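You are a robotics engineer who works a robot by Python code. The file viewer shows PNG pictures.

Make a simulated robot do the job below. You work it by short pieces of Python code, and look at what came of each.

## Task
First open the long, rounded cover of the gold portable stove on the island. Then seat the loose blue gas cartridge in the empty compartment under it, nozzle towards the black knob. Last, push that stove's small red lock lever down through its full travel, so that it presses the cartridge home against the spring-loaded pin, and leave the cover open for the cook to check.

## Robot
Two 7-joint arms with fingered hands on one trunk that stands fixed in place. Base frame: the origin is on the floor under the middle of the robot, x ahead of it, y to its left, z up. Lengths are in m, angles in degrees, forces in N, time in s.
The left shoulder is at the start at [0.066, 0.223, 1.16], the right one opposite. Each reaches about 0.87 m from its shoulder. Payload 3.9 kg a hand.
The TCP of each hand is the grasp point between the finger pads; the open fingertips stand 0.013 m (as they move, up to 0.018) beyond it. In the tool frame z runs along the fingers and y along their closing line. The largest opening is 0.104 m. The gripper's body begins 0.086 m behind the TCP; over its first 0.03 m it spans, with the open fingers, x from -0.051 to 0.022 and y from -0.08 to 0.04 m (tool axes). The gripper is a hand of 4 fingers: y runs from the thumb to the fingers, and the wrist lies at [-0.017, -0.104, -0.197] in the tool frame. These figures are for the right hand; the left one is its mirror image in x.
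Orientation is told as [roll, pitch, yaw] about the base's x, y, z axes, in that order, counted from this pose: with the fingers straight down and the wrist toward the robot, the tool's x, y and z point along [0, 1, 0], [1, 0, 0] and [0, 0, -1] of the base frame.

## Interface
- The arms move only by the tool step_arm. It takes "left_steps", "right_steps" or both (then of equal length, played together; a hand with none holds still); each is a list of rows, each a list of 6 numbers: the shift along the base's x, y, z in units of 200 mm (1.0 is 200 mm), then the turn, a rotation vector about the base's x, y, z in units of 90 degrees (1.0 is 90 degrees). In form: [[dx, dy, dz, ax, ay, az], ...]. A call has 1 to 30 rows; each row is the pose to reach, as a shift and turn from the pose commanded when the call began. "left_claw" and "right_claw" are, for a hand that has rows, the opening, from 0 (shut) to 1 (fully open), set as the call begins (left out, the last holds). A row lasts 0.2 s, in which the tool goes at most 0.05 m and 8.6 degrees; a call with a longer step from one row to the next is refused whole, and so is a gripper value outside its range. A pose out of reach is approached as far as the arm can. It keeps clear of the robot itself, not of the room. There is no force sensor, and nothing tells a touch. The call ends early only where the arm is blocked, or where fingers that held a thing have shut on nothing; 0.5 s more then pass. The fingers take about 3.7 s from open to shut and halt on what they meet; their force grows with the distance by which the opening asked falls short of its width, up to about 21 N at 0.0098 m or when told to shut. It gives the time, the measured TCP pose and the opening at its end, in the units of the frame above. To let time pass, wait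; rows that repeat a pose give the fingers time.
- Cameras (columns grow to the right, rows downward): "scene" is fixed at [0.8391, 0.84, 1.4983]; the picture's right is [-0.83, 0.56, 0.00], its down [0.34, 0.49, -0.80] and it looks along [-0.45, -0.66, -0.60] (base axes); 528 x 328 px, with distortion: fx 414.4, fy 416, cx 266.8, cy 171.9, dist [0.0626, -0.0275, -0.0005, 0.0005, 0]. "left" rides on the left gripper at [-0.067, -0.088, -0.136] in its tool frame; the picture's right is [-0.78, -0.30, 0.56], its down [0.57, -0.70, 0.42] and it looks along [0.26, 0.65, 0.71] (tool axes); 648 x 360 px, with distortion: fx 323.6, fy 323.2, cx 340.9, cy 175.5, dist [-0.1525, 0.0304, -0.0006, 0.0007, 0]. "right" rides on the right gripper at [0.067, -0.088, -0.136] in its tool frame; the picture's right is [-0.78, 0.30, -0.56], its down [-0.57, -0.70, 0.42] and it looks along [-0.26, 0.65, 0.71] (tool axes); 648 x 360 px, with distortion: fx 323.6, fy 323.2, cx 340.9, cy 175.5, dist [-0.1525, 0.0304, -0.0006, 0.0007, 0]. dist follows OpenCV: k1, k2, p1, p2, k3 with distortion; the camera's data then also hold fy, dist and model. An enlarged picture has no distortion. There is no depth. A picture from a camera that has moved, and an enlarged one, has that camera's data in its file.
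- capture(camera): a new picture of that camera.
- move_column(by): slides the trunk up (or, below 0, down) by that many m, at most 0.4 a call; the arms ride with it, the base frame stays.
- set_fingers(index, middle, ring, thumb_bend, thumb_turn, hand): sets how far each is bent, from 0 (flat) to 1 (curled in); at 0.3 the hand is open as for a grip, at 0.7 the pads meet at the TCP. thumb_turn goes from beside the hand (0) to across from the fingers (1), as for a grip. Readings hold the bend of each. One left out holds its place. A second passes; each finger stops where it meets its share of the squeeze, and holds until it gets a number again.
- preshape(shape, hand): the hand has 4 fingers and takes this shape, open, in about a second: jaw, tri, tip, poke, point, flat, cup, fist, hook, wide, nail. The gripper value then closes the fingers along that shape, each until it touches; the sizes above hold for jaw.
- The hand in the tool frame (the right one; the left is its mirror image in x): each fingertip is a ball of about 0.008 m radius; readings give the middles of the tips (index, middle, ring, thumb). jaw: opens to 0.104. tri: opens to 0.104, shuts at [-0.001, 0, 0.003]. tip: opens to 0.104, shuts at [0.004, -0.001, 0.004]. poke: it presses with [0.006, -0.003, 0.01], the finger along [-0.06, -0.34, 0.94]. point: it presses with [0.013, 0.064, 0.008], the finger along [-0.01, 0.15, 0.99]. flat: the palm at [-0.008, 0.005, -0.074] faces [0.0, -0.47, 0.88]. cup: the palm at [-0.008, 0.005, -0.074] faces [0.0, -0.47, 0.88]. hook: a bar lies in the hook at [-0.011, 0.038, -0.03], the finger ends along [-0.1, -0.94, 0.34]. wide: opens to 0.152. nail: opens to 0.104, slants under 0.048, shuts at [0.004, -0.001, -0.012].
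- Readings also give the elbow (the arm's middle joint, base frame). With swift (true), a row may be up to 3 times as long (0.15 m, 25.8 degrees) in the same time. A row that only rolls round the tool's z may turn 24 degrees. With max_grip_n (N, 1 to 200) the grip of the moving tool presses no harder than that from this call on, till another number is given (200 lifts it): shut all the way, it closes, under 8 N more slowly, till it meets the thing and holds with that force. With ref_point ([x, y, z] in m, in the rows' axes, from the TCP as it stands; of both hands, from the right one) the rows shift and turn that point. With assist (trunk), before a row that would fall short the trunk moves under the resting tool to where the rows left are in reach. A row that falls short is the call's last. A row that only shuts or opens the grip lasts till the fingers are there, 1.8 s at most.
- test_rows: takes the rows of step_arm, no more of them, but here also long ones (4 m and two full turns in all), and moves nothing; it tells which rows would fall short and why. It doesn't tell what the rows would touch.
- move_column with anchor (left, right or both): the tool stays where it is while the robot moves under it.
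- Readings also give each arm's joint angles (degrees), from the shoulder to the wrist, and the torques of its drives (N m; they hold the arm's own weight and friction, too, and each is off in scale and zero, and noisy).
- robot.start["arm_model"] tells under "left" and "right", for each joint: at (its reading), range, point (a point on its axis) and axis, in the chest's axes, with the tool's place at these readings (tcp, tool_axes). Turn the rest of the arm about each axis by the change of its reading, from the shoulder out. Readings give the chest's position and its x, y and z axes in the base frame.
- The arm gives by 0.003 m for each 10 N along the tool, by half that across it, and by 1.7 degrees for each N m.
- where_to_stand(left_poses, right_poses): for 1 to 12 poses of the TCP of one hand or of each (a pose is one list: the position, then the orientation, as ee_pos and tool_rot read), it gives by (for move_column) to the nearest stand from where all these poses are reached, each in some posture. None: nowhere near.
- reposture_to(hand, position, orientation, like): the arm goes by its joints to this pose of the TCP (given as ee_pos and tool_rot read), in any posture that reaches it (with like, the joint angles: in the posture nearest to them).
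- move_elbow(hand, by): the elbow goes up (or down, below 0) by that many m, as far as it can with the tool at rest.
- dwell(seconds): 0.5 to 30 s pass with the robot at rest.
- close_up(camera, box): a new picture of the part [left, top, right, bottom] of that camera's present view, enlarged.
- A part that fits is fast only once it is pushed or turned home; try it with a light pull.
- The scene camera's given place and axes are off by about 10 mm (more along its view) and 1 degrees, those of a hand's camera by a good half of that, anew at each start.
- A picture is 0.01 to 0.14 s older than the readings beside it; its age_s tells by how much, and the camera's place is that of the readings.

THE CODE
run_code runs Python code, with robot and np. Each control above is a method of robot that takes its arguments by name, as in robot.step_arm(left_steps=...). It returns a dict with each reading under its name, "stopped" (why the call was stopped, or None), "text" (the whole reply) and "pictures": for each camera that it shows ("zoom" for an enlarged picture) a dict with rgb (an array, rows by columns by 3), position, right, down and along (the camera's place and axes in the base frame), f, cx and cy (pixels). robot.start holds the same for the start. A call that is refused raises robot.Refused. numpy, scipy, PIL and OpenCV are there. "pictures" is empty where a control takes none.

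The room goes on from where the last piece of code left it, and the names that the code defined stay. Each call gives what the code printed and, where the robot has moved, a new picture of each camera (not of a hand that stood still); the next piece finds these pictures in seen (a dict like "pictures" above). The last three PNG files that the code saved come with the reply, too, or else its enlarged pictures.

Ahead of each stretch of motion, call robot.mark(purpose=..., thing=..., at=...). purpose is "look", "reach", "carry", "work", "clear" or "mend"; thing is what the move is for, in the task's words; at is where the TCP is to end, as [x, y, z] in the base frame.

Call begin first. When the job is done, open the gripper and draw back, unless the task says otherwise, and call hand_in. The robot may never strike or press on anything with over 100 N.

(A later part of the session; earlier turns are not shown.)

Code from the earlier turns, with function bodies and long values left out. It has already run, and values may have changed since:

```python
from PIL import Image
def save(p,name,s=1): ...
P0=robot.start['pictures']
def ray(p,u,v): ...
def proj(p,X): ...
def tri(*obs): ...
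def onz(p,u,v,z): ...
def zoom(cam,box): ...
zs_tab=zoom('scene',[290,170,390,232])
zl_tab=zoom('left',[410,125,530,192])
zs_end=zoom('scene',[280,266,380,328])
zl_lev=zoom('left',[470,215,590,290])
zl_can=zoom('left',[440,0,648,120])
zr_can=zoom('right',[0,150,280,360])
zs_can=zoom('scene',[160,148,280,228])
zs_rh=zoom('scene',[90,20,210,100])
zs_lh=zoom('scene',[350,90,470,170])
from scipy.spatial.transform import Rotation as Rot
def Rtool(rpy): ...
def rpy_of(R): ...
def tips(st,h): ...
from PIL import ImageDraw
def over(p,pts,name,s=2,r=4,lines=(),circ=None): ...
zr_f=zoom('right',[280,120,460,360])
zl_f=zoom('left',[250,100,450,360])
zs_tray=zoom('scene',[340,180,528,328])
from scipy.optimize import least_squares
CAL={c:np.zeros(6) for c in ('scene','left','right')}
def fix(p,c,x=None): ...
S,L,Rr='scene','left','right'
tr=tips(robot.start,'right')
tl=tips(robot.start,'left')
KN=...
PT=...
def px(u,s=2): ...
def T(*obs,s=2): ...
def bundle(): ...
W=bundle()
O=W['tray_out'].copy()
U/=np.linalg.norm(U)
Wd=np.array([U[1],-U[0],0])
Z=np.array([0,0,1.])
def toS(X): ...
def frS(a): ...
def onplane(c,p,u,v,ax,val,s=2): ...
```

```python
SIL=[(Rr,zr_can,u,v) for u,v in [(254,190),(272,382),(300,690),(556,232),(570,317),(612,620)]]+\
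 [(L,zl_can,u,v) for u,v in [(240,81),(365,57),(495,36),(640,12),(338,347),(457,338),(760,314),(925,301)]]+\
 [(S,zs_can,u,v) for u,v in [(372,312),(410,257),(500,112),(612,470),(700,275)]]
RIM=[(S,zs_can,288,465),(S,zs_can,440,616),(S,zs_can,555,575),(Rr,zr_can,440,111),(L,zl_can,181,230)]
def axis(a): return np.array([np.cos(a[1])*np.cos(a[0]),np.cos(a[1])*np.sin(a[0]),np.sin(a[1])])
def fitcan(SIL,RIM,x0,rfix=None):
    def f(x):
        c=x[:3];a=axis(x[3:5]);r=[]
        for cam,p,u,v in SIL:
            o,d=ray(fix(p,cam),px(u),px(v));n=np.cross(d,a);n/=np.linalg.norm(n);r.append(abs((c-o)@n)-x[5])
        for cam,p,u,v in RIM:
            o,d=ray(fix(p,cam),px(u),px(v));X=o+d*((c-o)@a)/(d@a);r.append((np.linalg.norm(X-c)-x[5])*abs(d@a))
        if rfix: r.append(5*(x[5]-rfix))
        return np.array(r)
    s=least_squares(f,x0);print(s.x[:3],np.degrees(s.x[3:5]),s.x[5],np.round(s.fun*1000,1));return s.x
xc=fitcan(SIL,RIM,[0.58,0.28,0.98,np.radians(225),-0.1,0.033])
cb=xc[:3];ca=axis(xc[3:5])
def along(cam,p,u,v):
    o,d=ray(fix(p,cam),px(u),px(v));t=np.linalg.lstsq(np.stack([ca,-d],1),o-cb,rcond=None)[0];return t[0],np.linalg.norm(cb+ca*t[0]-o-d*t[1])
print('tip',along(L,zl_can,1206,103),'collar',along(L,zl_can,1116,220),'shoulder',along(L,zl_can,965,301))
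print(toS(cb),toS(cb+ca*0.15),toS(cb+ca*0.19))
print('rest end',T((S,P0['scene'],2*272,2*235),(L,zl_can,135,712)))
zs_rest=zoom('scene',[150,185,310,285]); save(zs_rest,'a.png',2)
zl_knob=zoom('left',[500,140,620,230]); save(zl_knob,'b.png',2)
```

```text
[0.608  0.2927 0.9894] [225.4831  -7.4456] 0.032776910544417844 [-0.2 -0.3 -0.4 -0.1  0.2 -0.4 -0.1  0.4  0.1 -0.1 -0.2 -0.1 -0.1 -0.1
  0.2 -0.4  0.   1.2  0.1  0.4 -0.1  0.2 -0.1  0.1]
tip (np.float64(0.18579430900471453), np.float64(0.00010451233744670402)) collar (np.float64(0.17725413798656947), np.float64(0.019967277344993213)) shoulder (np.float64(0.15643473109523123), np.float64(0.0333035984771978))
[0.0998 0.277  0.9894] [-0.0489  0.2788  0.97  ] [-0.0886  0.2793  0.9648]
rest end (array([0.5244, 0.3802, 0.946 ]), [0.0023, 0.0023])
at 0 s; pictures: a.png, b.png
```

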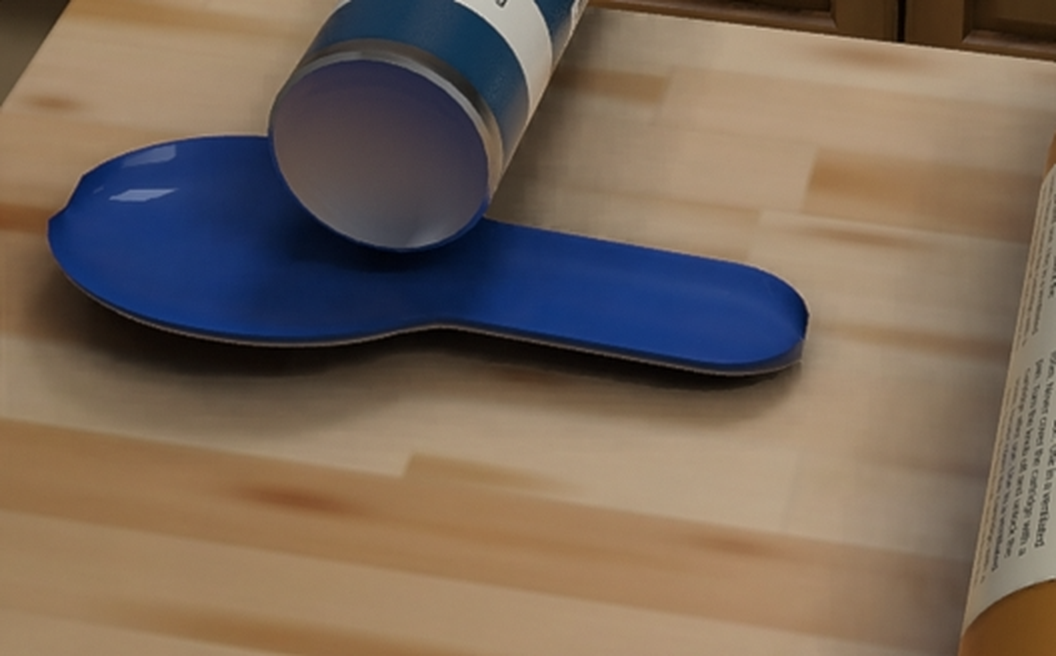

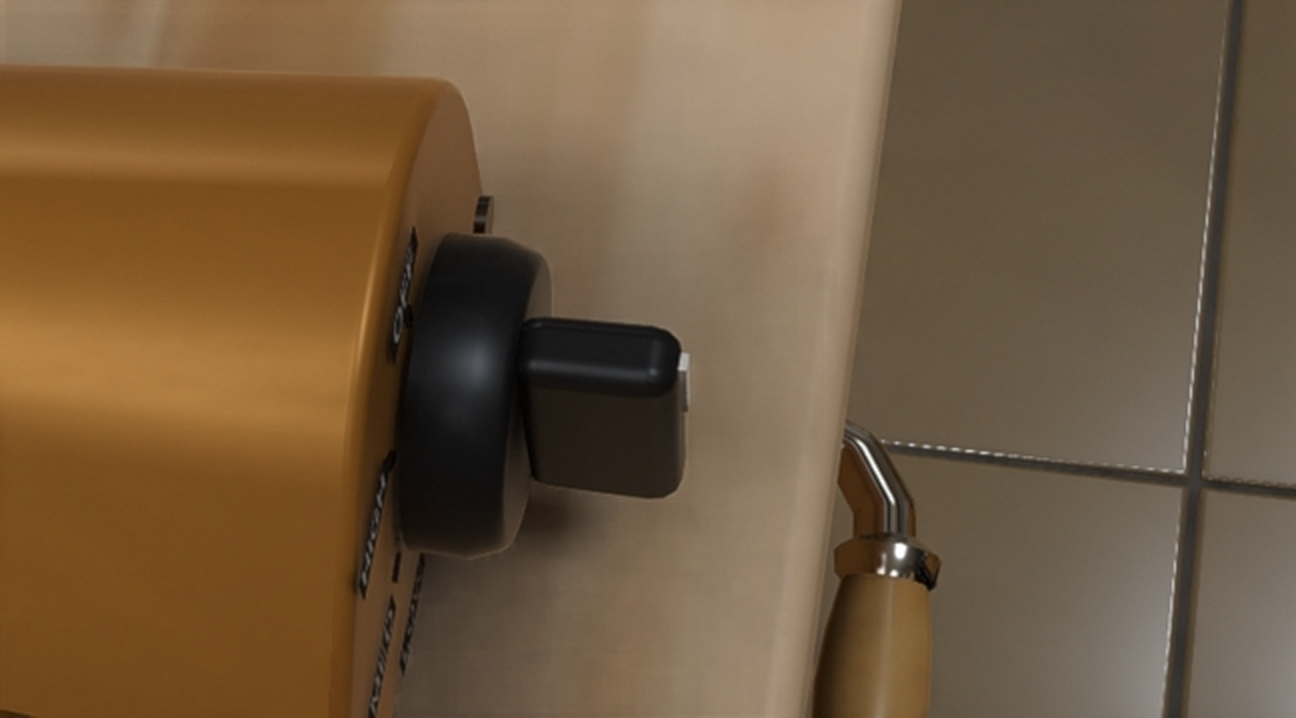

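```python
from scipy.interpolate import PchipInterpolator
CMD={'left':(np.array([0.3448,0.498,1.1617]),Rtool([0,0,0])),'right':(np.array([0.6097,0.1203,1.1762]),Rtool([0,0,0]))}
YAW=np.degrees(np.arctan2(U[1],U[0]))
def rot(ax,deg): return Rot.from_rotvec(np.array(ax)*np.radians(deg)).as_matrix()
def rows_of(h,poses):
    p0,Rr0=CMD[h]
    return [list(map(float,np.r_[(p-p0)/0.2,Rot.from_matrix(R@Rr0.T).as_rotvec()/(np.pi/2)])) for p,R in poses]
def path(h,wps,v=0.035,w=7.0,n=None,ease=True):
    p0,Rr0=CMD[h]
    K=np.array([np.zeros(6)]+[np.r_[p-p0,Rot.from_matrix(R@Rr0.T).as_rotvec()] for p,R in wps])
    cost=lambda D: np.maximum(np.linalg.norm(D[:,:3],axis=1)/v,np.degrees(np.linalg.norm(D[:,3:],axis=1))/w)+1e-9
    t=np.r_[0,np.cumsum(cost(np.diff(K,axis=0)))]
    F=PchipInterpolator(t,K)(np.linspace(0,t[-1],400)); s=np.r_[0,np.cumsum(cost(np.diff(F,axis=0)))]
    if n is None: n=max(1,int(np.ceil(s[-1]+(1.2 if ease and s[-1]>1.5 else 0))))
    st=np.ones(n)
    if ease and n>=3: st[0]=0.5; st[-1]=0.35
    q=np.cumsum(st)/st.sum()*s[-1]
    G=np.stack([np.interp(q,s,F[:,i]) for i in range(6)],1)
    return [(p0+g[:3],Rot.from_rotvec(g[3:]).as_matrix()@Rr0) for g in G]
def show(r,hs=('left',)):
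    print('t',r['time_s'],'stopped',r['stopped'])
    for h in hs:
        print(h,'pos',r[h+'_ee_pos'],'S',toS(r[h+'_ee_pos']),'cmdS',toS(CMD[h][0]),'rot',r[h+'_tool_rot'],'cmd',rpy_of(CMD[h][1]).round(1),'w',r[h+'_width'],'bend',r[h+'_bend'])
        print(' q',r[h+'_joint angles'],'tau',r[h+'_joint torques'],'elbow',r[h+'_elbow'])
        print(' tipsS',toS(tips(r,h)).round(4).tolist())
def run(left=None,right=None,**kw):
    global last
    if left: kw['left_steps']=rows_of('left',left)
    if right: kw['right_steps']=rows_of('right',right)
    last=robot.step_arm(**kw)
    if left: CMD['left']=left[-1]
    if right: CMD['right']=right[-1]
    show(last,[h for h,a in (('left',left),('right',right)) if a])
    if last['stopped']: print(last['text'])
    return last
def test(h,poses): print(robot.test_rows(**{h+'_steps':rows_of(h,poses)})['text'])
Rtab=Rtool([0,0,YAW])
print(rot(U,90)@Z,Wd)
HIN=np.array([0.090,0.955])
def swing(pS,th):
    d=np.array(pS[1:])-HIN;c,s=np.cos(np.radians(th)),np.sin(np.radians(th))
    return np.array([pS[0],HIN[0]+c*d[0]+s*d[1],HIN[1]-s*d[0]+c*d[1]])
tabS=np.array([0.0748,0.0648,1.021])
Rcan=Rtool([0,0,YAW-90])
seq=[(frS(tabS+[0,0,0.04]),Rtab)]+[(frS(swing(tabS,th)),rot(U,th*0.36)@Rtab) for th in (0,30,60,85)]+[(frS([0.05,0.2,1.10]),Rtool([0,0,0])),(frS([0.02,0.278,1.06]),Rcan),(frS([0.02,0.278,0.98]),Rcan),(frS([0.02,0.278,1.1]),Rcan),(frS([0.17,0.055,1.1]),Rcan),(frS([0.17,0.055,0.98]),Rcan)]
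test('left',seq)
test('right',[(np.array([0.52,-0.2,1.18]),Rtool([0,0,0]))])
```

```text
[ 0.7046 -0.7096  0.    ] [ 0.7046 -0.7096  0.    ]
every row is in reach
left fingertips at the last pose, as now bent (base frame): [[0.534, 0.45, 0.977], [0.551, 0.466, 0.976], [0.568, 0.483, 0.98], [0.459, 0.543, 0.979]]
every row is in reach
right fingertips at the last pose, as now bent (base frame): [[0.578, -0.187, 1.177], [0.579, -0.21, 1.176], [0.578, -0.234, 1.18], [0.459, -0.2, 1.18]]
at 0 s; pictures: scene
```

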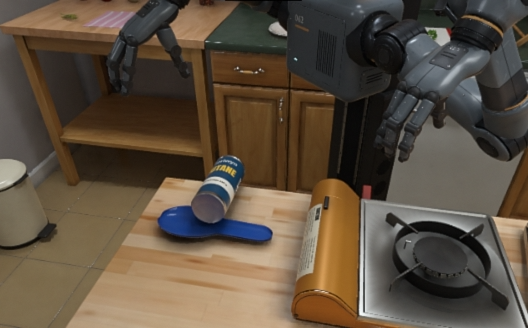

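```python
tgtR=(np.array([0.55,-0.08,1.18]),Rtool([0,0,70]))
test('right',[tgtR])
tgt=(frS(tabS+[0,0,0.028]),Rtab)
pr=path('right',[tgtR]); pl=path('left',[(frS(tabS+[-0.005,-0.015,0.07]),Rtool([0,0,38])),tgt],n=len(pr))
robot.mark(purpose='reach',thing="stove's cover (its black tab)",at=list(map(float,frS(tabS))))
r=robot.preshape(shape='tip',hand='left'); print(r['left_fingertips'],r['left_bend'])
r=run(left=pl,right=pr,left_claw=0.5)
print(r['left_fingertips'])
```

```text
right hand would fall short: row 1 (row 1: joint 7 at its end (1 is at the shoulder); short by 0.08 m and 26.0 degrees; another posture of the arm reaches the last pose; with assist the robot looks for a place from which the rows are in reach)
right fingertips at the last pose, as now bent (base frame): [[0.558, -0.02, 1.177], [0.58, -0.027, 1.176], [0.602, -0.036, 1.18], [0.529, -0.136, 1.18]]
[[-0.0111, 0.0571, 0.0036], [0.0106, -0.0026, -0.0414], [0.0305, -0.008, -0.0479], [-0.0004, -0.0602, 0.001]] [0.32, 0.9, 0.92, 0.3, 0.98]
t 3.0 stopped None
left pos [0.4146, 0.4422, 1.1081] S [0.0679 0.0347 1.1081] cmdS [0.0748 0.0648 1.049 ] rot [0.0, 0.1, 32.6] cmd [ 0.   0.  44.8] w 0.0515 bend [0.51, 0.93, 0.95, 0.51, 1.0]
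 q [-24.5, 79.0, 48.8, 137.0, 68.4, -96.8, 59.6] tau [4.58, 9.04, 8.44, -0.46, -1.28, 0.28, -0.02] elbow [0.0316, 0.5129, 1.132]
 tipsS [[0.0982, 0.0517, 1.1034], [0.0661, 0.0225, 1.1528], [0.0681, 0.0035, 1.1624], [0.0347, 0.0276, 1.1054]]
right pos [0.5706, -0.0045, 1.1783] S [-0.1361  0.4616  1.1783] cmdS [-0.2039  0.5006  1.18  ] rot [0.2, 0.1, 43.9] cmd [ 0.  0. 70.] w 0.1037 bend [0.3, 0.3, 0.3, 0.3, 0.98]
 q [88.2, 52.1, -50.6, 83.0, -88.9, 78.1, -172.4] tau [16.82, 4.41, 8.74, -0.31, 0.62, -0.92, -0.02] elbow [0.3398, -0.3549, 1.2337]
 tipsS [[-0.0769, 0.4502, 1.1748], [-0.0766, 0.4735, 1.174], [-0.0772, 0.4975, 1.1784], [-0.1952, 0.4609, 1.1773]]
[[-0.0102, 0.0332, 0.0046], [0.0115, -0.0044, -0.0447], [0.0305, -0.0065, -0.0543], [-0.0001, -0.0339, 0.0028]]
at 3 s; pictures: scene, right, left
```

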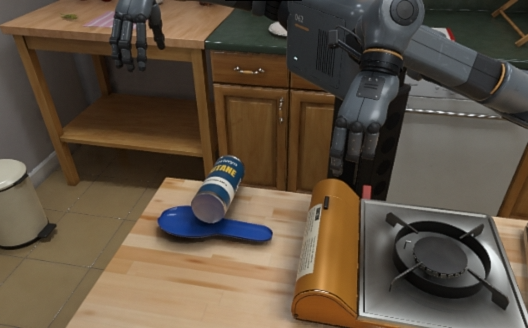

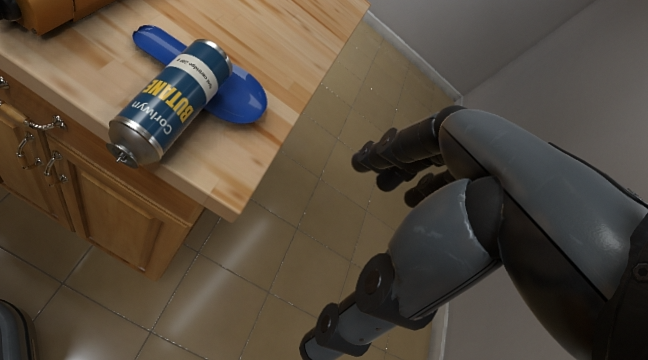

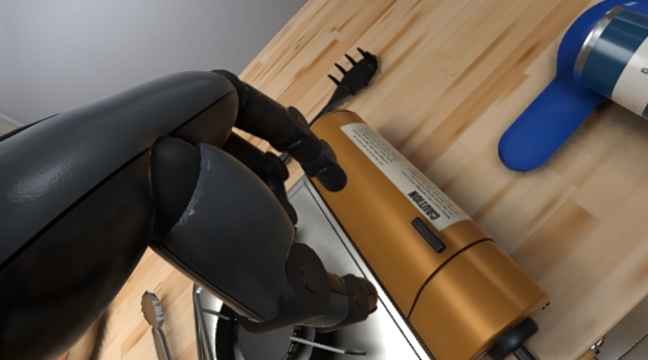

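```python
print(r['text'][:600]); print([k for k in r])
i=int(np.argmin([np.linalg.norm(p-np.array(r['left_ee_pos'])) for p,_ in pl])); print(i,pl[i][0],rpy_of(pl[i][1]))
CMD['left']=pl[i]; CMD['right']=(np.array(r['right_ee_pos']),Rtool(r['right_tool_rot']))
st1=r; P1=dict(seen)
l1_tab=zoom('left',[385,180,505,280]); l1_f=zoom('left',[290,150,410,330]); s1=zoom('scene',[300,130,400,215])
over(fix(l1_tab,L),[W[k] for k in ('tabf','tabb','label')],'a.png')
over(fix(l1_f,L),tips(r,'left')[[0,3]],'b.png',circ=0.008)
over(fix(s1,S),tips(r,'left')[[0,3]],'c.png',circ=0.008)
```

```text
time_s: 3.0
left_ee_pos: [0.4146, 0.4422, 1.1081]
left_tool_rot: [0.0, 0.1, 32.6]
left_width: 0.0515
left_shape: tip
left_bend: [0.51, 0.93, 0.95, 0.51, 1.0]
left_fingertips: [[-0.0102, 0.0332, 0.0046], [0.0115, -0.0044, -0.0447], [0.0305, -0.0065, -0.0543], [-0.0001, -0.0339, 0.0028]]
left_joint angles: [-24.5, 79.0, 48.8, 137.0, 68.4, -96.8, 59.6]
left_joint torques: [4.58, 9.04, 8.44, -0.46, -1.28, 0.28, -0.02]
left_elbow: [0.0316, 0.5129, 1.132]
right_ee_pos: [0.5706, -0.0045, 1.1783]
right_tool_rot: [0.2, 0.1, 43.9]
right_width: 0.1037
right_shape: jaw
right_bend: [0.3, 0.3, 0.3, 0.3, 0.9
['stopped', 'text', 'time_s', 'left_ee_pos', 'left_tool_rot', 'left_width', 'left_shape', 'left_bend', 'left_fingertips', 'left_joint angles', 'left_joint torques', 'left_elbow', 'right_ee_pos', 'right_tool_rot', 'right_width', 'right_shape', 'right_bend', 'right_fingertips', 'right_joint angles', 'right_joint torques', 'right_elbow', 'right hand out of reach, approached as far as the arm can', "left joints allow a turn about the tool's z of", "right joints allow a turn about the tool's z of", 'trunk travel left (down, up)', 'chest position', 'chest axes', 'pictures']
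7 [0.4151 0.4399 1.1091] [ 0.      0.     32.5365]
at 3 s; pictures: a.png, b.png, c.png
```

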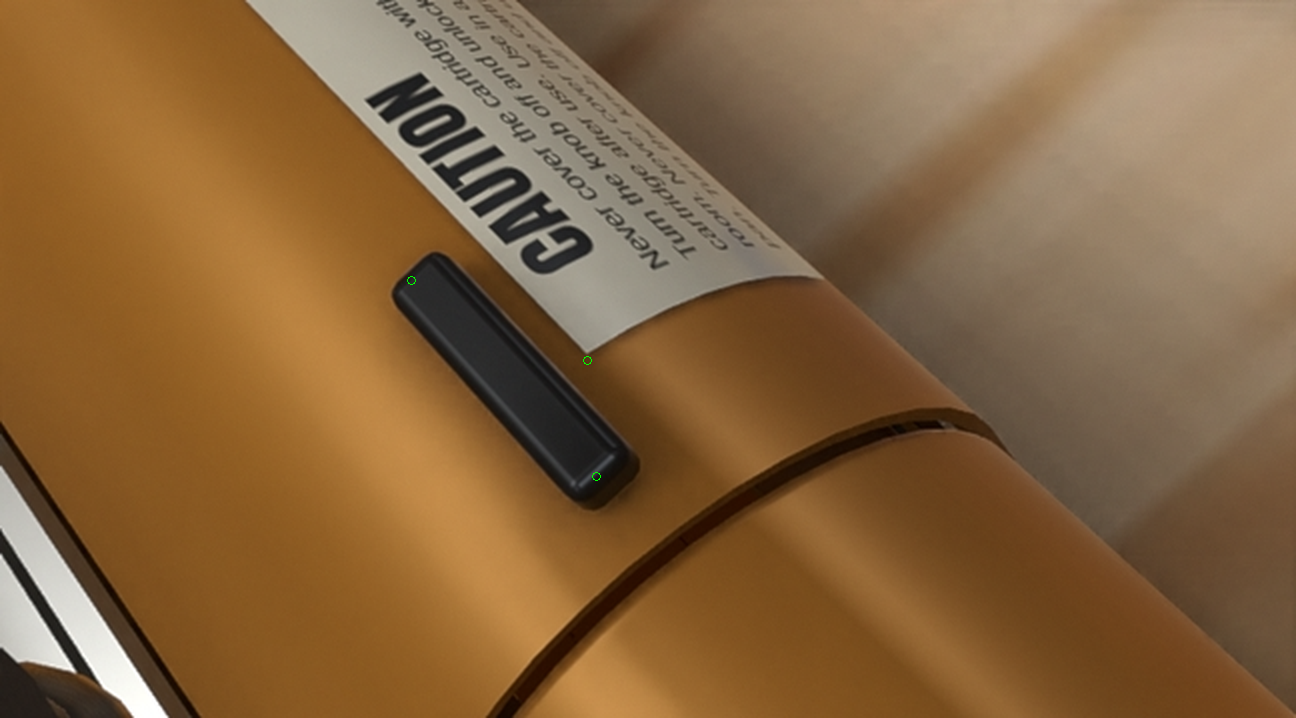

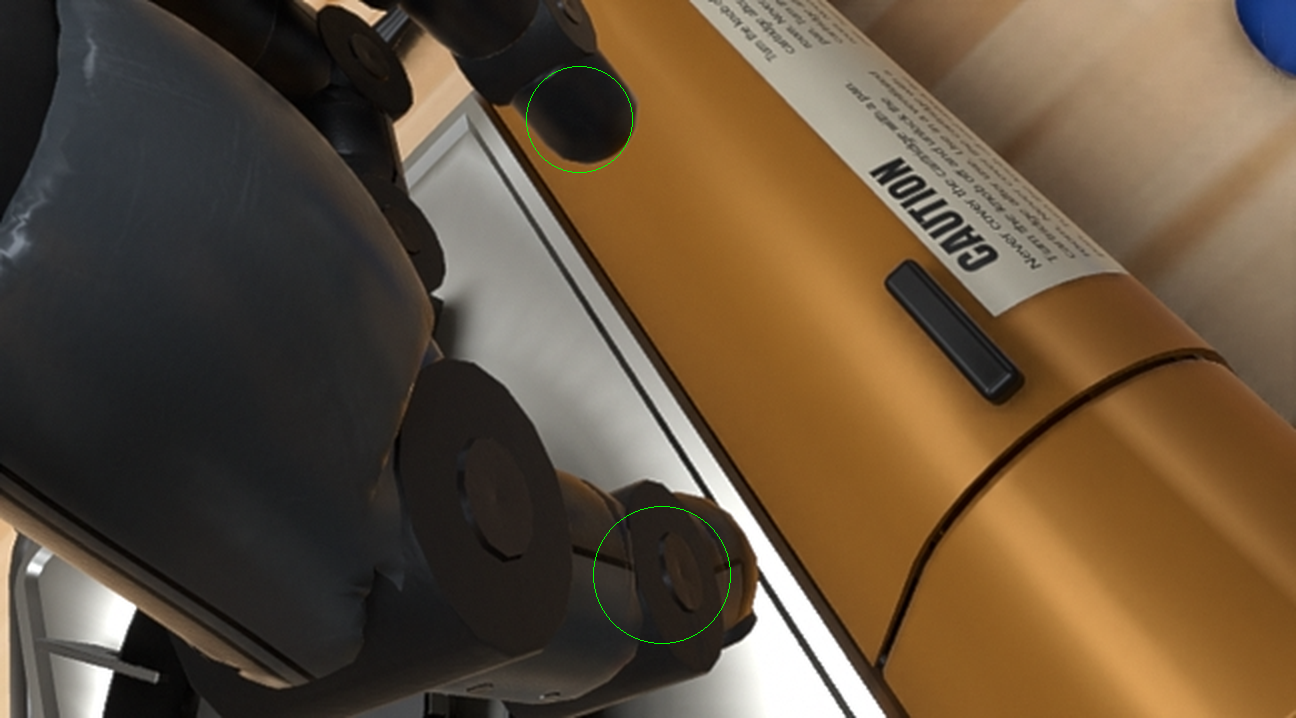

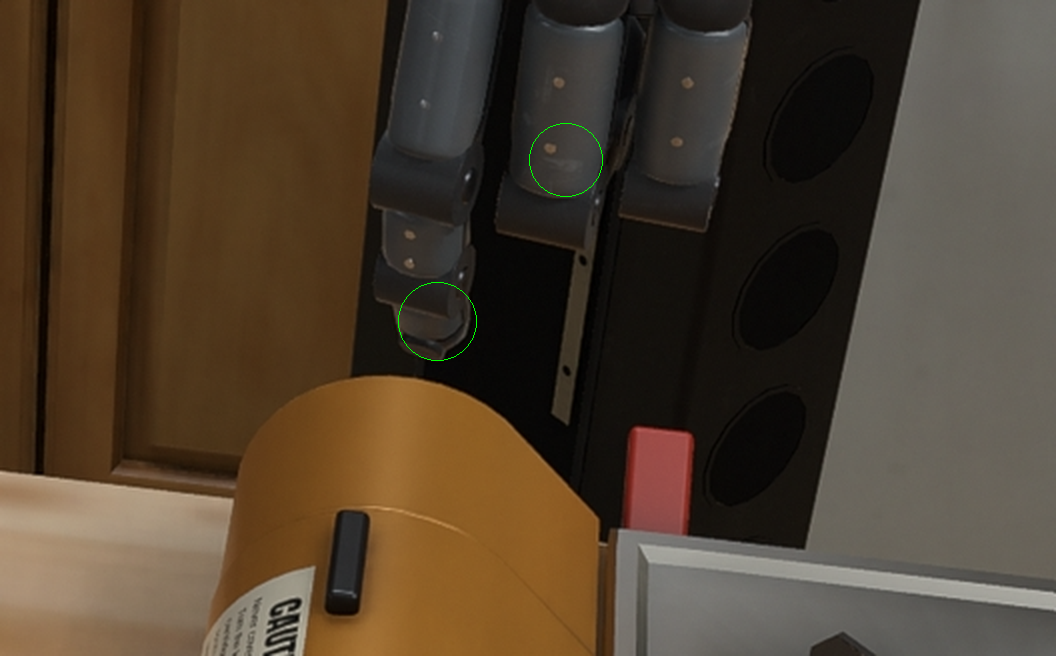

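```python
r1_h=zoom('right',[0,0,130,70]); r1_n=zoom('right',[80,100,200,180]); l1_h=zoom('left',[480,270,600,360])
hl=[frS([[u,HIN[0],HIN[1]] for u in np.linspace(-0.005,0.27,12)])]
over(fix(r1_h,Rr),hl[0][:1],'a.png',lines=hl)
over(fix(r1_n,Rr),[cb+ca*0.1858,W['n'],W['Et']],'b.png')
over(fix(l1_h,L),hl[0][:1],'c.png',lines=hl)
```

```text
at 3 s; pictures: a.png, b.png, c.png
```

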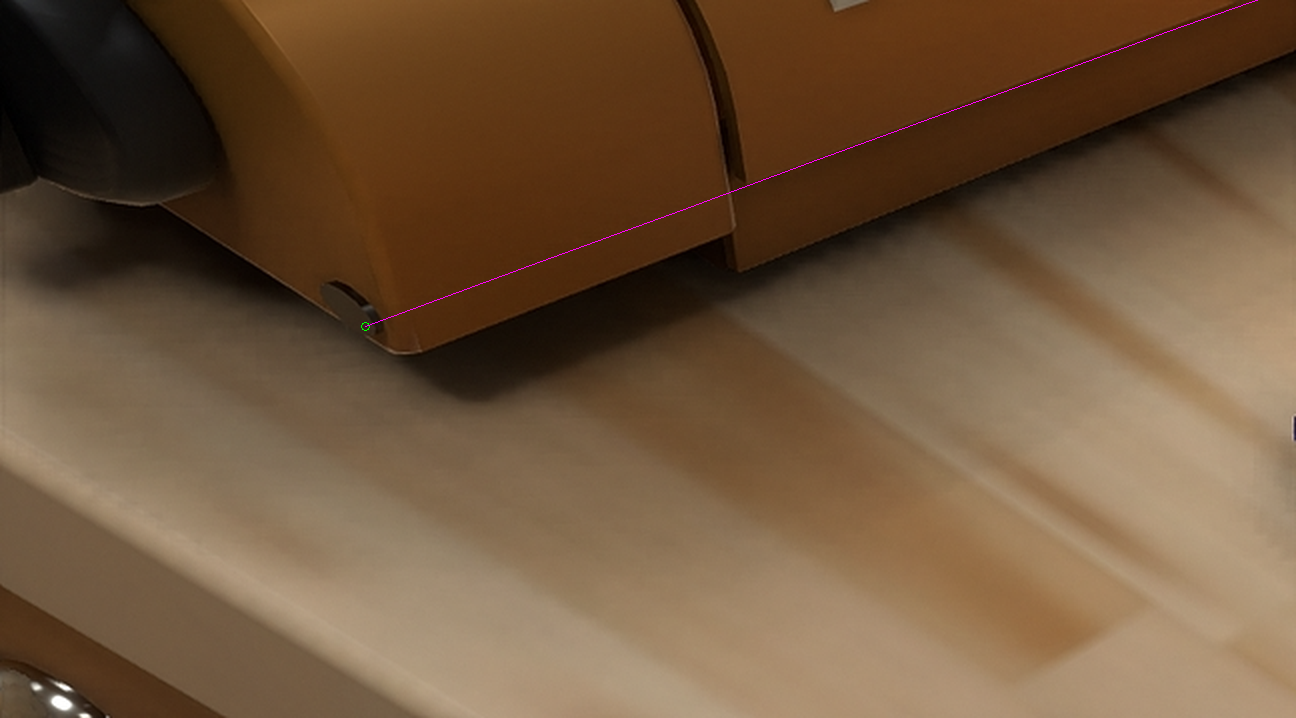

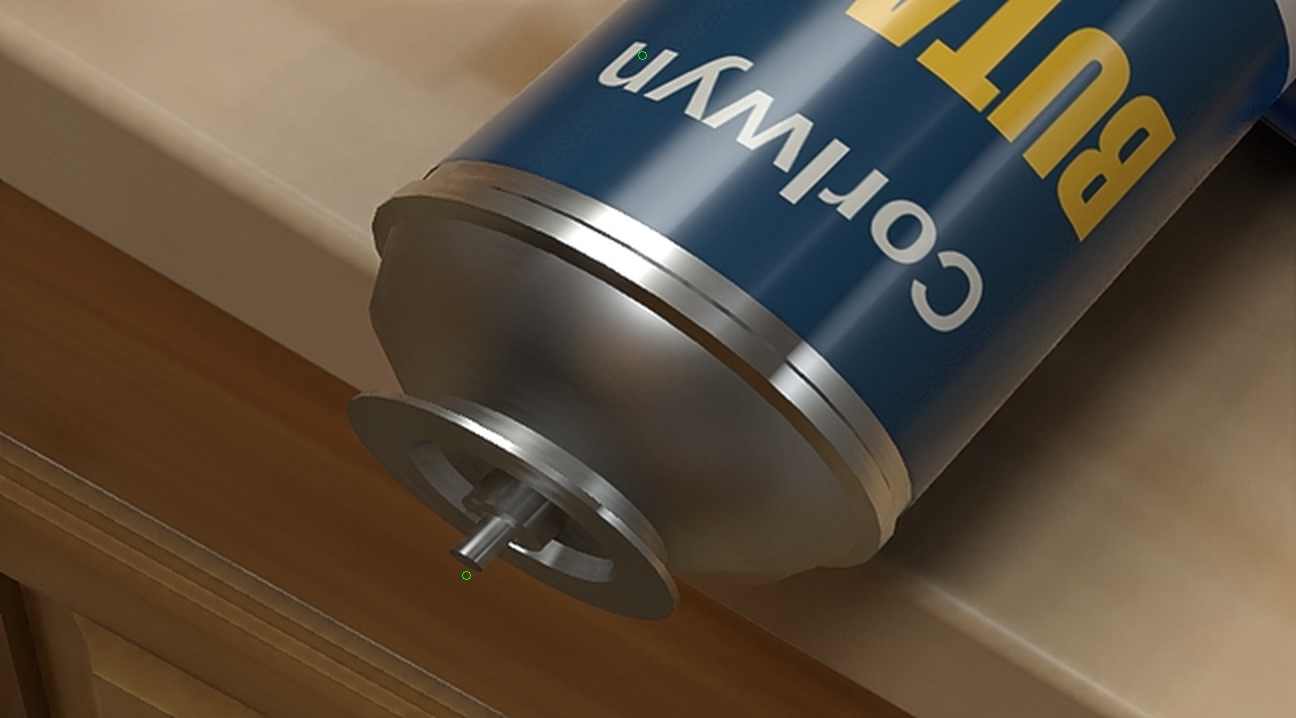

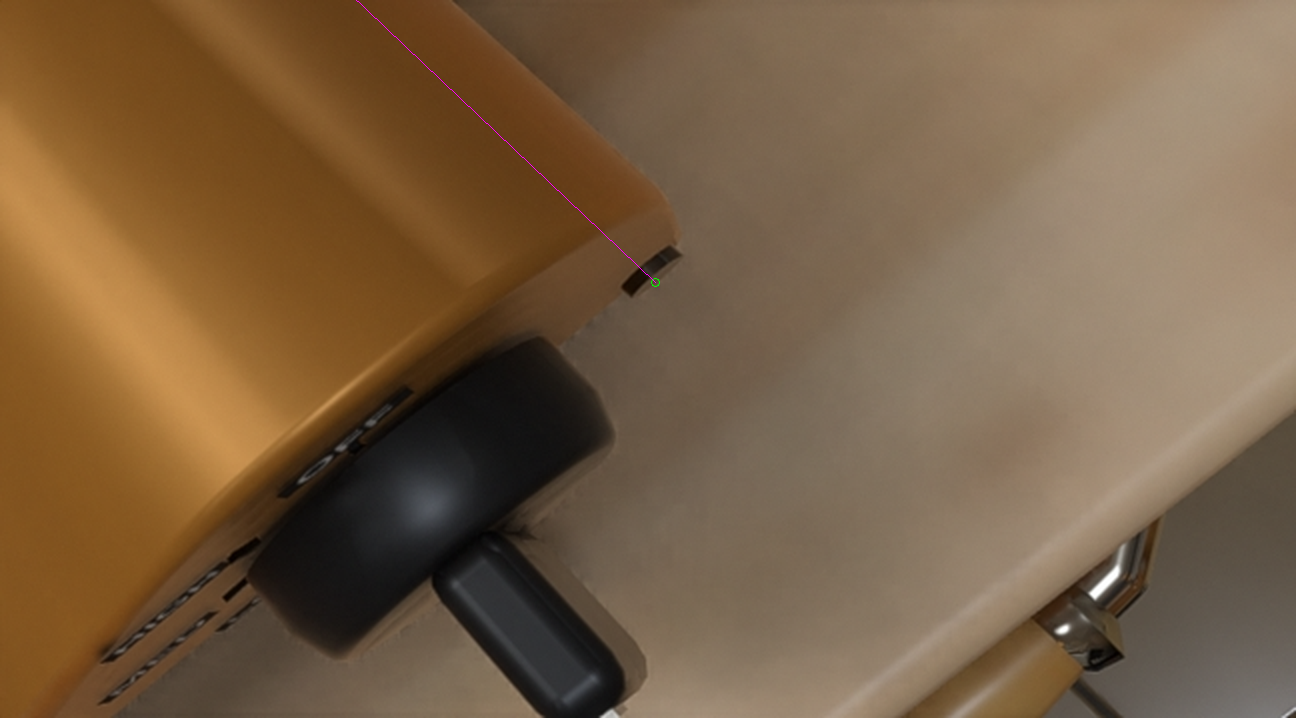

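```python
PT['tabf'].append((L,l1_tab,594,472));PT['tabb'].append((L,l1_tab,412,277));PT['label'].append((L,l1_tab,587,353))
PT['pin']=[(Rr,r1_h,348,310),(L,l1_h,657,277)]
PT['n'].append((Rr,r1_n,635,42));PT['noz']=[(Rr,r1_n,465,561),(L,zl_can,1206,103)]
PT['tray_back'].append((L,l1_f,472,93))
t1=tips(st1,'left');KN+=[(t1[0],L,l1_f,585,111),(t1[0],S,s1,433,320)]
W=bundle()
O=W['tray_out'].copy();O[2]=0
U=W['tray_back']-W['tray_out'];U[2]=0;U/=np.linalg.norm(U);Wd=np.array([U[1],-U[0],0]);YAW=np.degrees(np.arctan2(U[1],U[0]));print(YAW)
for n in W: print(n,toS(W[n]))
print(onplane(S,zs_end,168,521,2,W['pin'][2]))
print(st1["left joints allow a turn about the tool's z of"])
```

```text
scene [ 0.5725 -0.1994 -0.0817] [-0.0059  0.0008  0.0076]
left [-0.2537 -0.3156 -0.1927] [0.0036 0.0032 0.0081]
right [-0.4171 -0.3656 -0.1651] [-0.0029 -0.0056 -0.0072]
cost 14.303998906388468
tabf [0.4306 0.4158 1.0201] [0.0001, 0.0001, 0.0001]
tabb [0.4512 0.4367 1.0208] [0.0002, 0.0003, 0.0001]
label [0.4447 0.4197 1.0132] [0.0001, 0.0003, 0.0003]
tray_in [0.3424 0.4271 0.977 ] [0.0, 0.0]
tray_in2 [0.3427 0.4312 0.9738] [0.0, 0.0]
tray_out [0.3423 0.4196 0.9768] [0.0002, 0.0002]
tray_back [0.5292 0.6052 0.9773] [0.0001, 0.0004, 0.0004]
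lev1 [0.317  0.3979 0.9835] [0.0001, 0.0001]
lev2 [0.3063 0.4082 0.9839] [0.0, 0.0]
Et [0.5115 0.2317 0.9958] [0.0001, 0.0001, 0.0001]
Eb [0.5267 0.2474 0.9985] [0.0002, 0.0, 0.0002]
n [0.5032 0.2174 0.9984] [0.0003, 0.0002, 0.0004, 0.0002]
g [0.5571 0.2721 1.0084] [0.0001, 0.0004, 0.0004]
tcorner [0.6116 0.0887 0.9355] [0.0005, 0.0005]
bar [0.5008 0.2309 0.976 ] [0.0002, 0.0002]
sup [0.3491 0.4932 0.9998] [0.0008, 0.0008]
sup2 [0.3488 0.5537 0.9995] [0.0006, 0.0006]
ign [0.3669 0.5571 0.9907] [0.0007, 0.0007]
seam [0.3819 0.4532 0.9778] [0.0004, 0.0004]
pin [0.4022 0.352  0.9573] [0.0001, 0.0001]
noz [0.479  0.1628 0.9663] [0.0002, 0.0002]
[np.float64(0.0003), np.float64(0.001), np.float64(0.0008), np.float64(0.0005), np.float64(0.0006), np.float64(0.0005), np.float64(0.0003), np.float64(0.0003), np.float64(0.0007), np.float64(0.0019), np.float64(0.0005), np.float64(0.0012), np.float64(0.0003), np.float64(0.001), np.float64(0.0008)]
44.78332069035646
tabf [0.06   0.065  1.0201]
tabb [0.0893 0.0646 1.0208]
label [0.0728 0.0722 1.0132]
tray_in [ 0.0054 -0.0052  0.977 ]
tray_in2 [ 0.0084 -0.0079  0.9738]
tray_out [0.     0.     0.9768]
tray_back [ 0.2634 -0.      0.9773]
lev1 [-0.0333 -0.0024  0.9835]
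lev2 [-0.0336 -0.0172  0.9839]
Et [-0.0123  0.2526  0.9958]
Eb [0.0096 0.2522 0.9985]
n [-0.0282  0.2569  0.9984]
g [0.0486 0.256  1.0084]
tcorner [-0.042   0.4246  0.9355]
bar [-0.0204  0.2456  0.976 ]
sup [ 0.0567 -0.0474  0.9998]
sup2 [ 0.0991 -0.0905  0.9995]
ign [ 0.1143 -0.0802  0.9907]
seam [0.0518 0.0041 0.9778]
pin [-0.0051  0.0902  0.9573]
noz [-0.0839  0.2785  0.9663]
[0.268  0.0898 0.9573]
[140.0, -60.0]
at 3 s; pictures: none, as the robot has not moved
```

```python
HIN=np.array([0.090,0.9573])
def ok(h,poses):
    t=robot.test_rows(**{h+'_steps':rows_of(h,poses)})['text']
    if not t.startswith('every row'): print(t); return False
    return True
Rtab=Rtool([0,0,YAW+10.6]); pin_t=np.array([-0.0045,0,0.004])
tabS=np.array([0.0747,0.0642,1.0228])
def pose_at(pS,R,off): return (frS(pS)-R@off,R)
pl=path('left',[pose_at(tabS+[0,0,0.025],Rtab,pin_t),pose_at(tabS,Rtab,pin_t)],v=0.022)
sw=[pose_at(swing(tabS,th),rot(U,th*0.33)@Rtab,pin_t) for th in (20,40,60,80,90)]
if ok('left',pl+sw):
    r=run(left=pl)
    a=zoom('left',[290,150,410,330]); b=zoom('scene',[285,160,375,225])
    over(fix(a,L),tips(r,'left')[[0,3]],'a.png',circ=0.008); over(fix(b,S),tips(r,'left')[[0,3]],'b.png',circ=0.008)
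```

```text
t 4.8 stopped None
left pos [0.4346, 0.4309, 1.0295] S [0.0735 0.057  1.0295] cmdS [0.0739 0.0598 1.0268] rot [-0.1, -0.3, 55.4] cmd [ 0.   0.  55.4] w 0.0517 bend [0.5, 0.93, 0.95, 0.51, 1.0]
 q [-27.1, 90.1, 30.2, 137.7, 57.3, -94.5, 93.5] tau [4.24, 7.52, 6.76, -0.27, -0.6, 0.27, 0.07] elbow [0.0518, 0.5139, 1.1753]
 tipsS [[0.108, 0.061, 1.0251], [0.0668, 0.0465, 1.0742], [0.0612, 0.0282, 1.0837], [0.0402, 0.0634, 1.0265]]
at 5 s; pictures: scene, left, a.png, b.png
```

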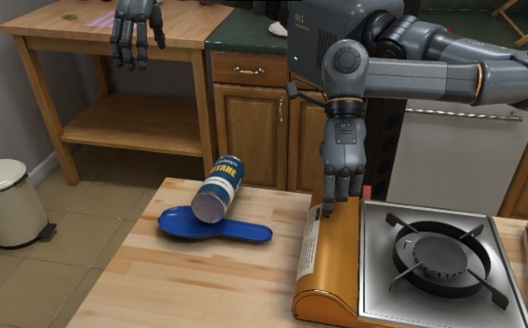

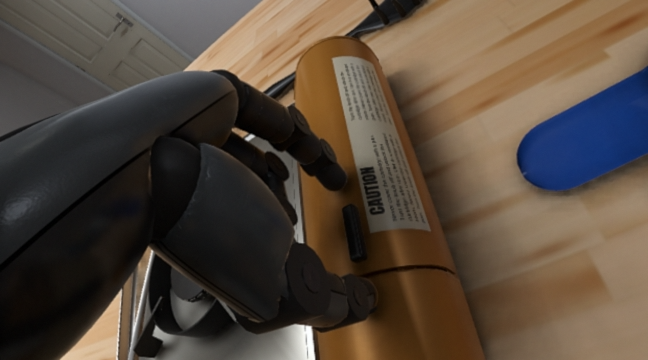

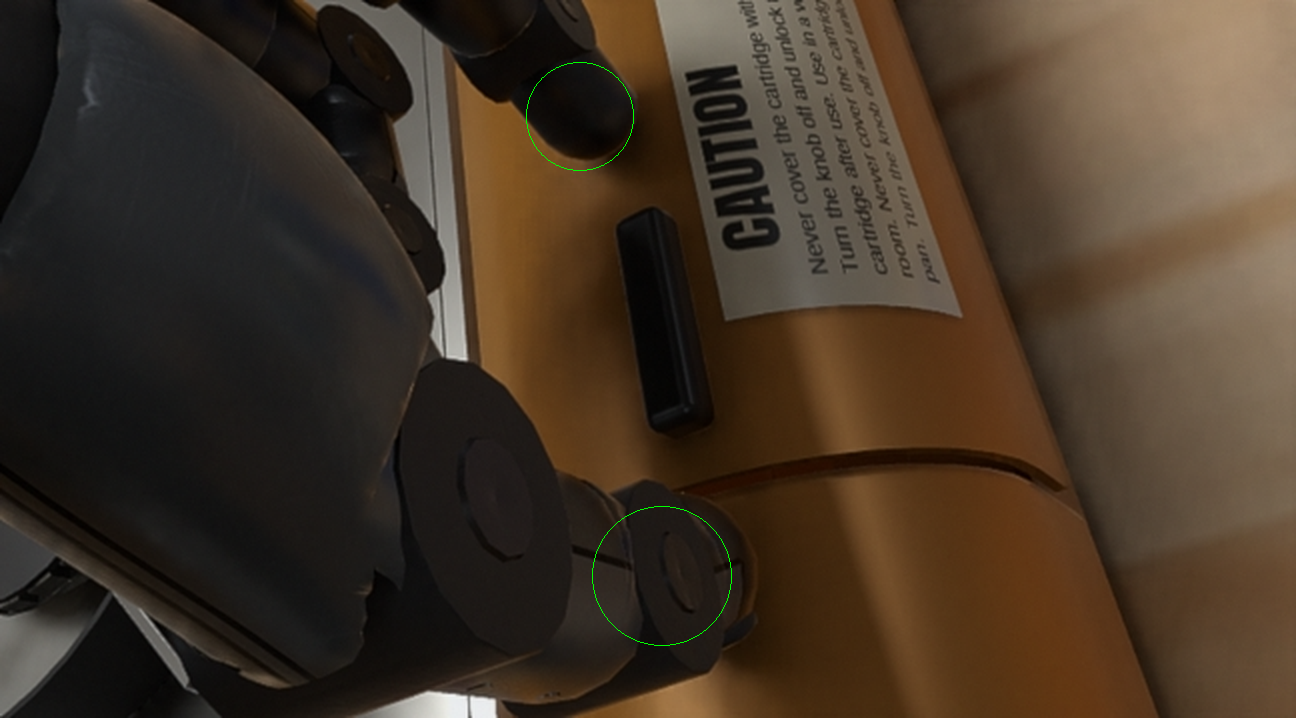

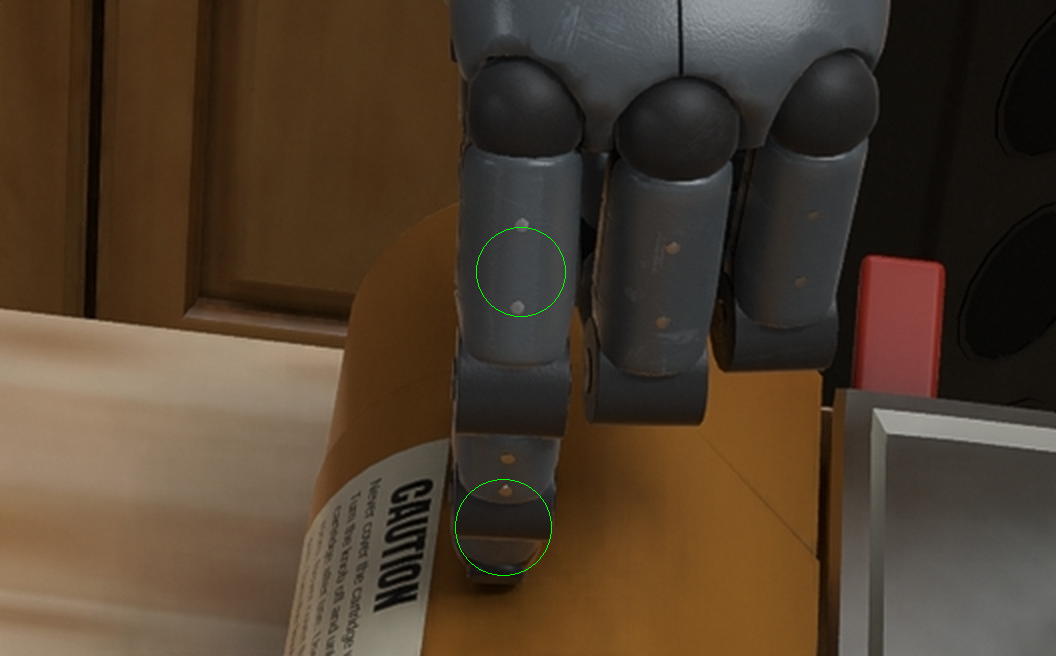

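```python
l2=a
print(proj(fix(l2,L),[W[k] for k in ('tabf','tabb','label')])*2+1)
X,e=T((L,l2,725,321),(L,l1_tab,587,353),(S,zs_tab,341,353));print(toS(X),e)
print(r['text'])
a=zoom('left',[310,160,390,270]); b=zoom('scene',[300,195,360,232])
save(a,'a.png',2);save(b,'b.png',2)
```

```text
[[674.479  421.8471]
 [634.8272 224.4793]
 [729.4819 327.211 ]]
[0.0731 0.0722 1.0138] [0.0005, 0.0005, 0.0001]
time_s: 4.8
left_ee_pos: [0.4346, 0.4309, 1.0295]
left_tool_rot: [-0.1, -0.3, 55.4]
left_width: 0.0517
left_shape: tip
left_bend: [0.5, 0.93, 0.95, 0.51, 1.0]
left_fingertips: [[-0.0102, 0.0332, 0.0046], [0.0115, -0.0044, -0.0447], [0.0305, -0.0065, -0.0543], [-0.0001, -0.0339, 0.0028]]
left_joint angles: [-27.1, 90.1, 30.2, 137.7, 57.3, -94.5, 93.5]
left_joint torques: [4.24, 7.52, 6.76, -0.27, -0.6, 0.27, 0.07]
left_elbow: [0.0518, 0.5139, 1.1753]
right_ee_pos: [0.5698, -0.0055, 1.1798]
right_tool_rot: [0.0, 0.0, 43.8]
right_width: 0.1037
right_shape: jaw
right_bend: [0.3, 0.3, 0.3, 0.3, 0.98]
right_fingertips: [[0.0123, 0.0591, 0.0034], [-0.011, 0.0597, 0.0042], [-0.035, 0.0595, -0.0003], [-0.0002, -0.0591, 0.0011]]
right_joint angles: [88.3, 52.0, -50.7, 83.0, -89.0, 78.2, -172.3]
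right_joint torques: [15.92, 4.76, 8.88, 0.18, 0.7, -1.08, -0.05]
right_elbow: [0.3419, -0.3546, 1.2357]
left joints allow a turn about the tool's z of: [260.0, -90.0]
trunk travel left (down, up): [-0.612, 0.328]
chest position: [-0.0008, -0.0004, 1.1614]
chest axes: [[1.0, 0.0003, 0.0008], [-0.0003, 1.0, 0.0005], [-0.0008, -0.0005, 1.0]]
at 5 s; pictures: a.png, b.png
```

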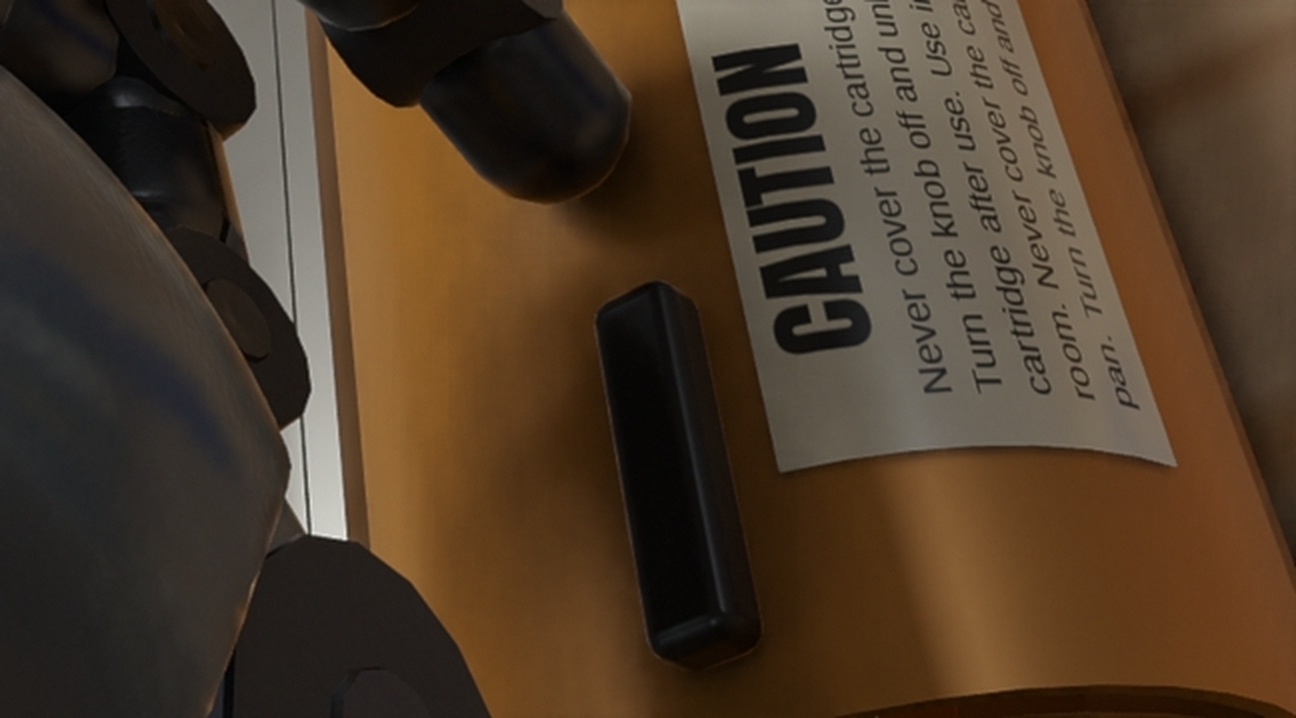

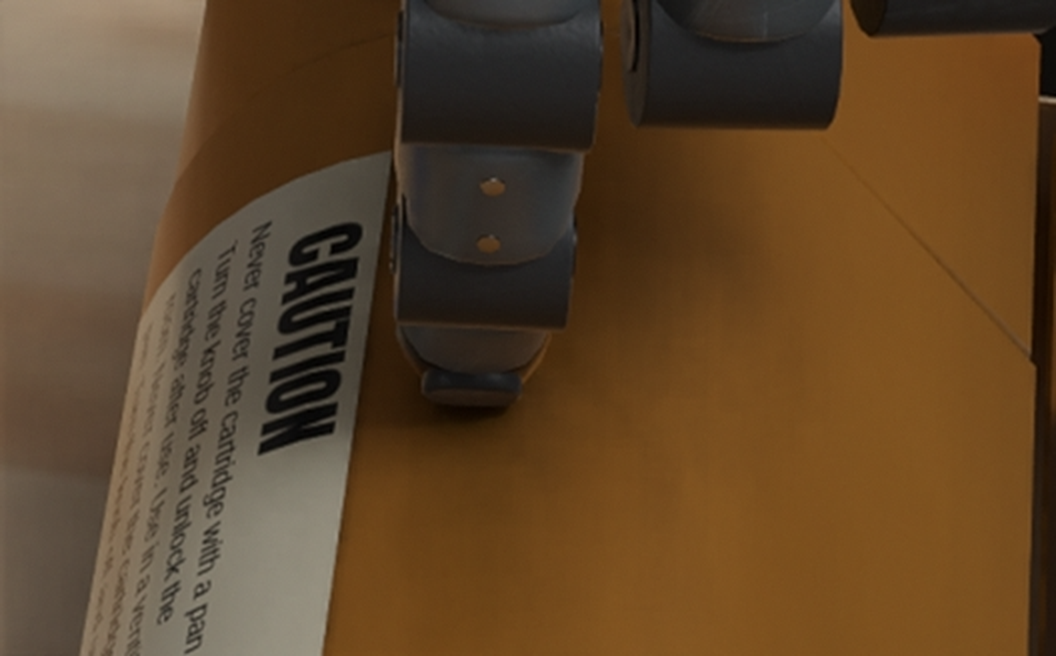

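```python
CMD['left']=(CMD['left'][0]-0.002*Wd,CMD['left'][1])
p,R=CMD['left']
r=run(left=[(p+0.002*Wd+0.001*Z,R)]*3,left_claw=0.0,max_grip_n=8)
a=zoom('left',[290,150,410,330]); b=zoom('scene',[285,160,375,225])
save(a,'a.png',2);save(b,'b.png',2); print(r['left_fingertips'])
```

```text
t 5.9 stopped None
left pos [0.4379, 0.4302, 1.0293] S [0.0753 0.0599 1.0293] cmdS [0.0739 0.0598 1.0278] rot [-0.2, -0.3, 55.4] cmd [ 0.   0.  55.4] w 0.0346 bend [0.56, 0.93, 0.95, 0.56, 1.0]
 q [-26.7, 90.7, 29.9, 137.5, 57.7, -94.3, 93.8] tau [4.84, 7.07, 7.21, -0.48, -0.54, -0.08, 0.01] elbow [0.055, 0.5118, 1.1794]
 tipsS [[0.1028, 0.0642, 1.0251], [0.0686, 0.0493, 1.0739], [0.063, 0.031, 1.0835], [0.0505, 0.0645, 1.0269]]
[[-0.0093, 0.0262, 0.0044], [0.0115, -0.0044, -0.0447], [0.0305, -0.0065, -0.0543], [0.0, -0.0253, 0.0023]]
at 6 s; pictures: scene, left, a.png, b.png
```

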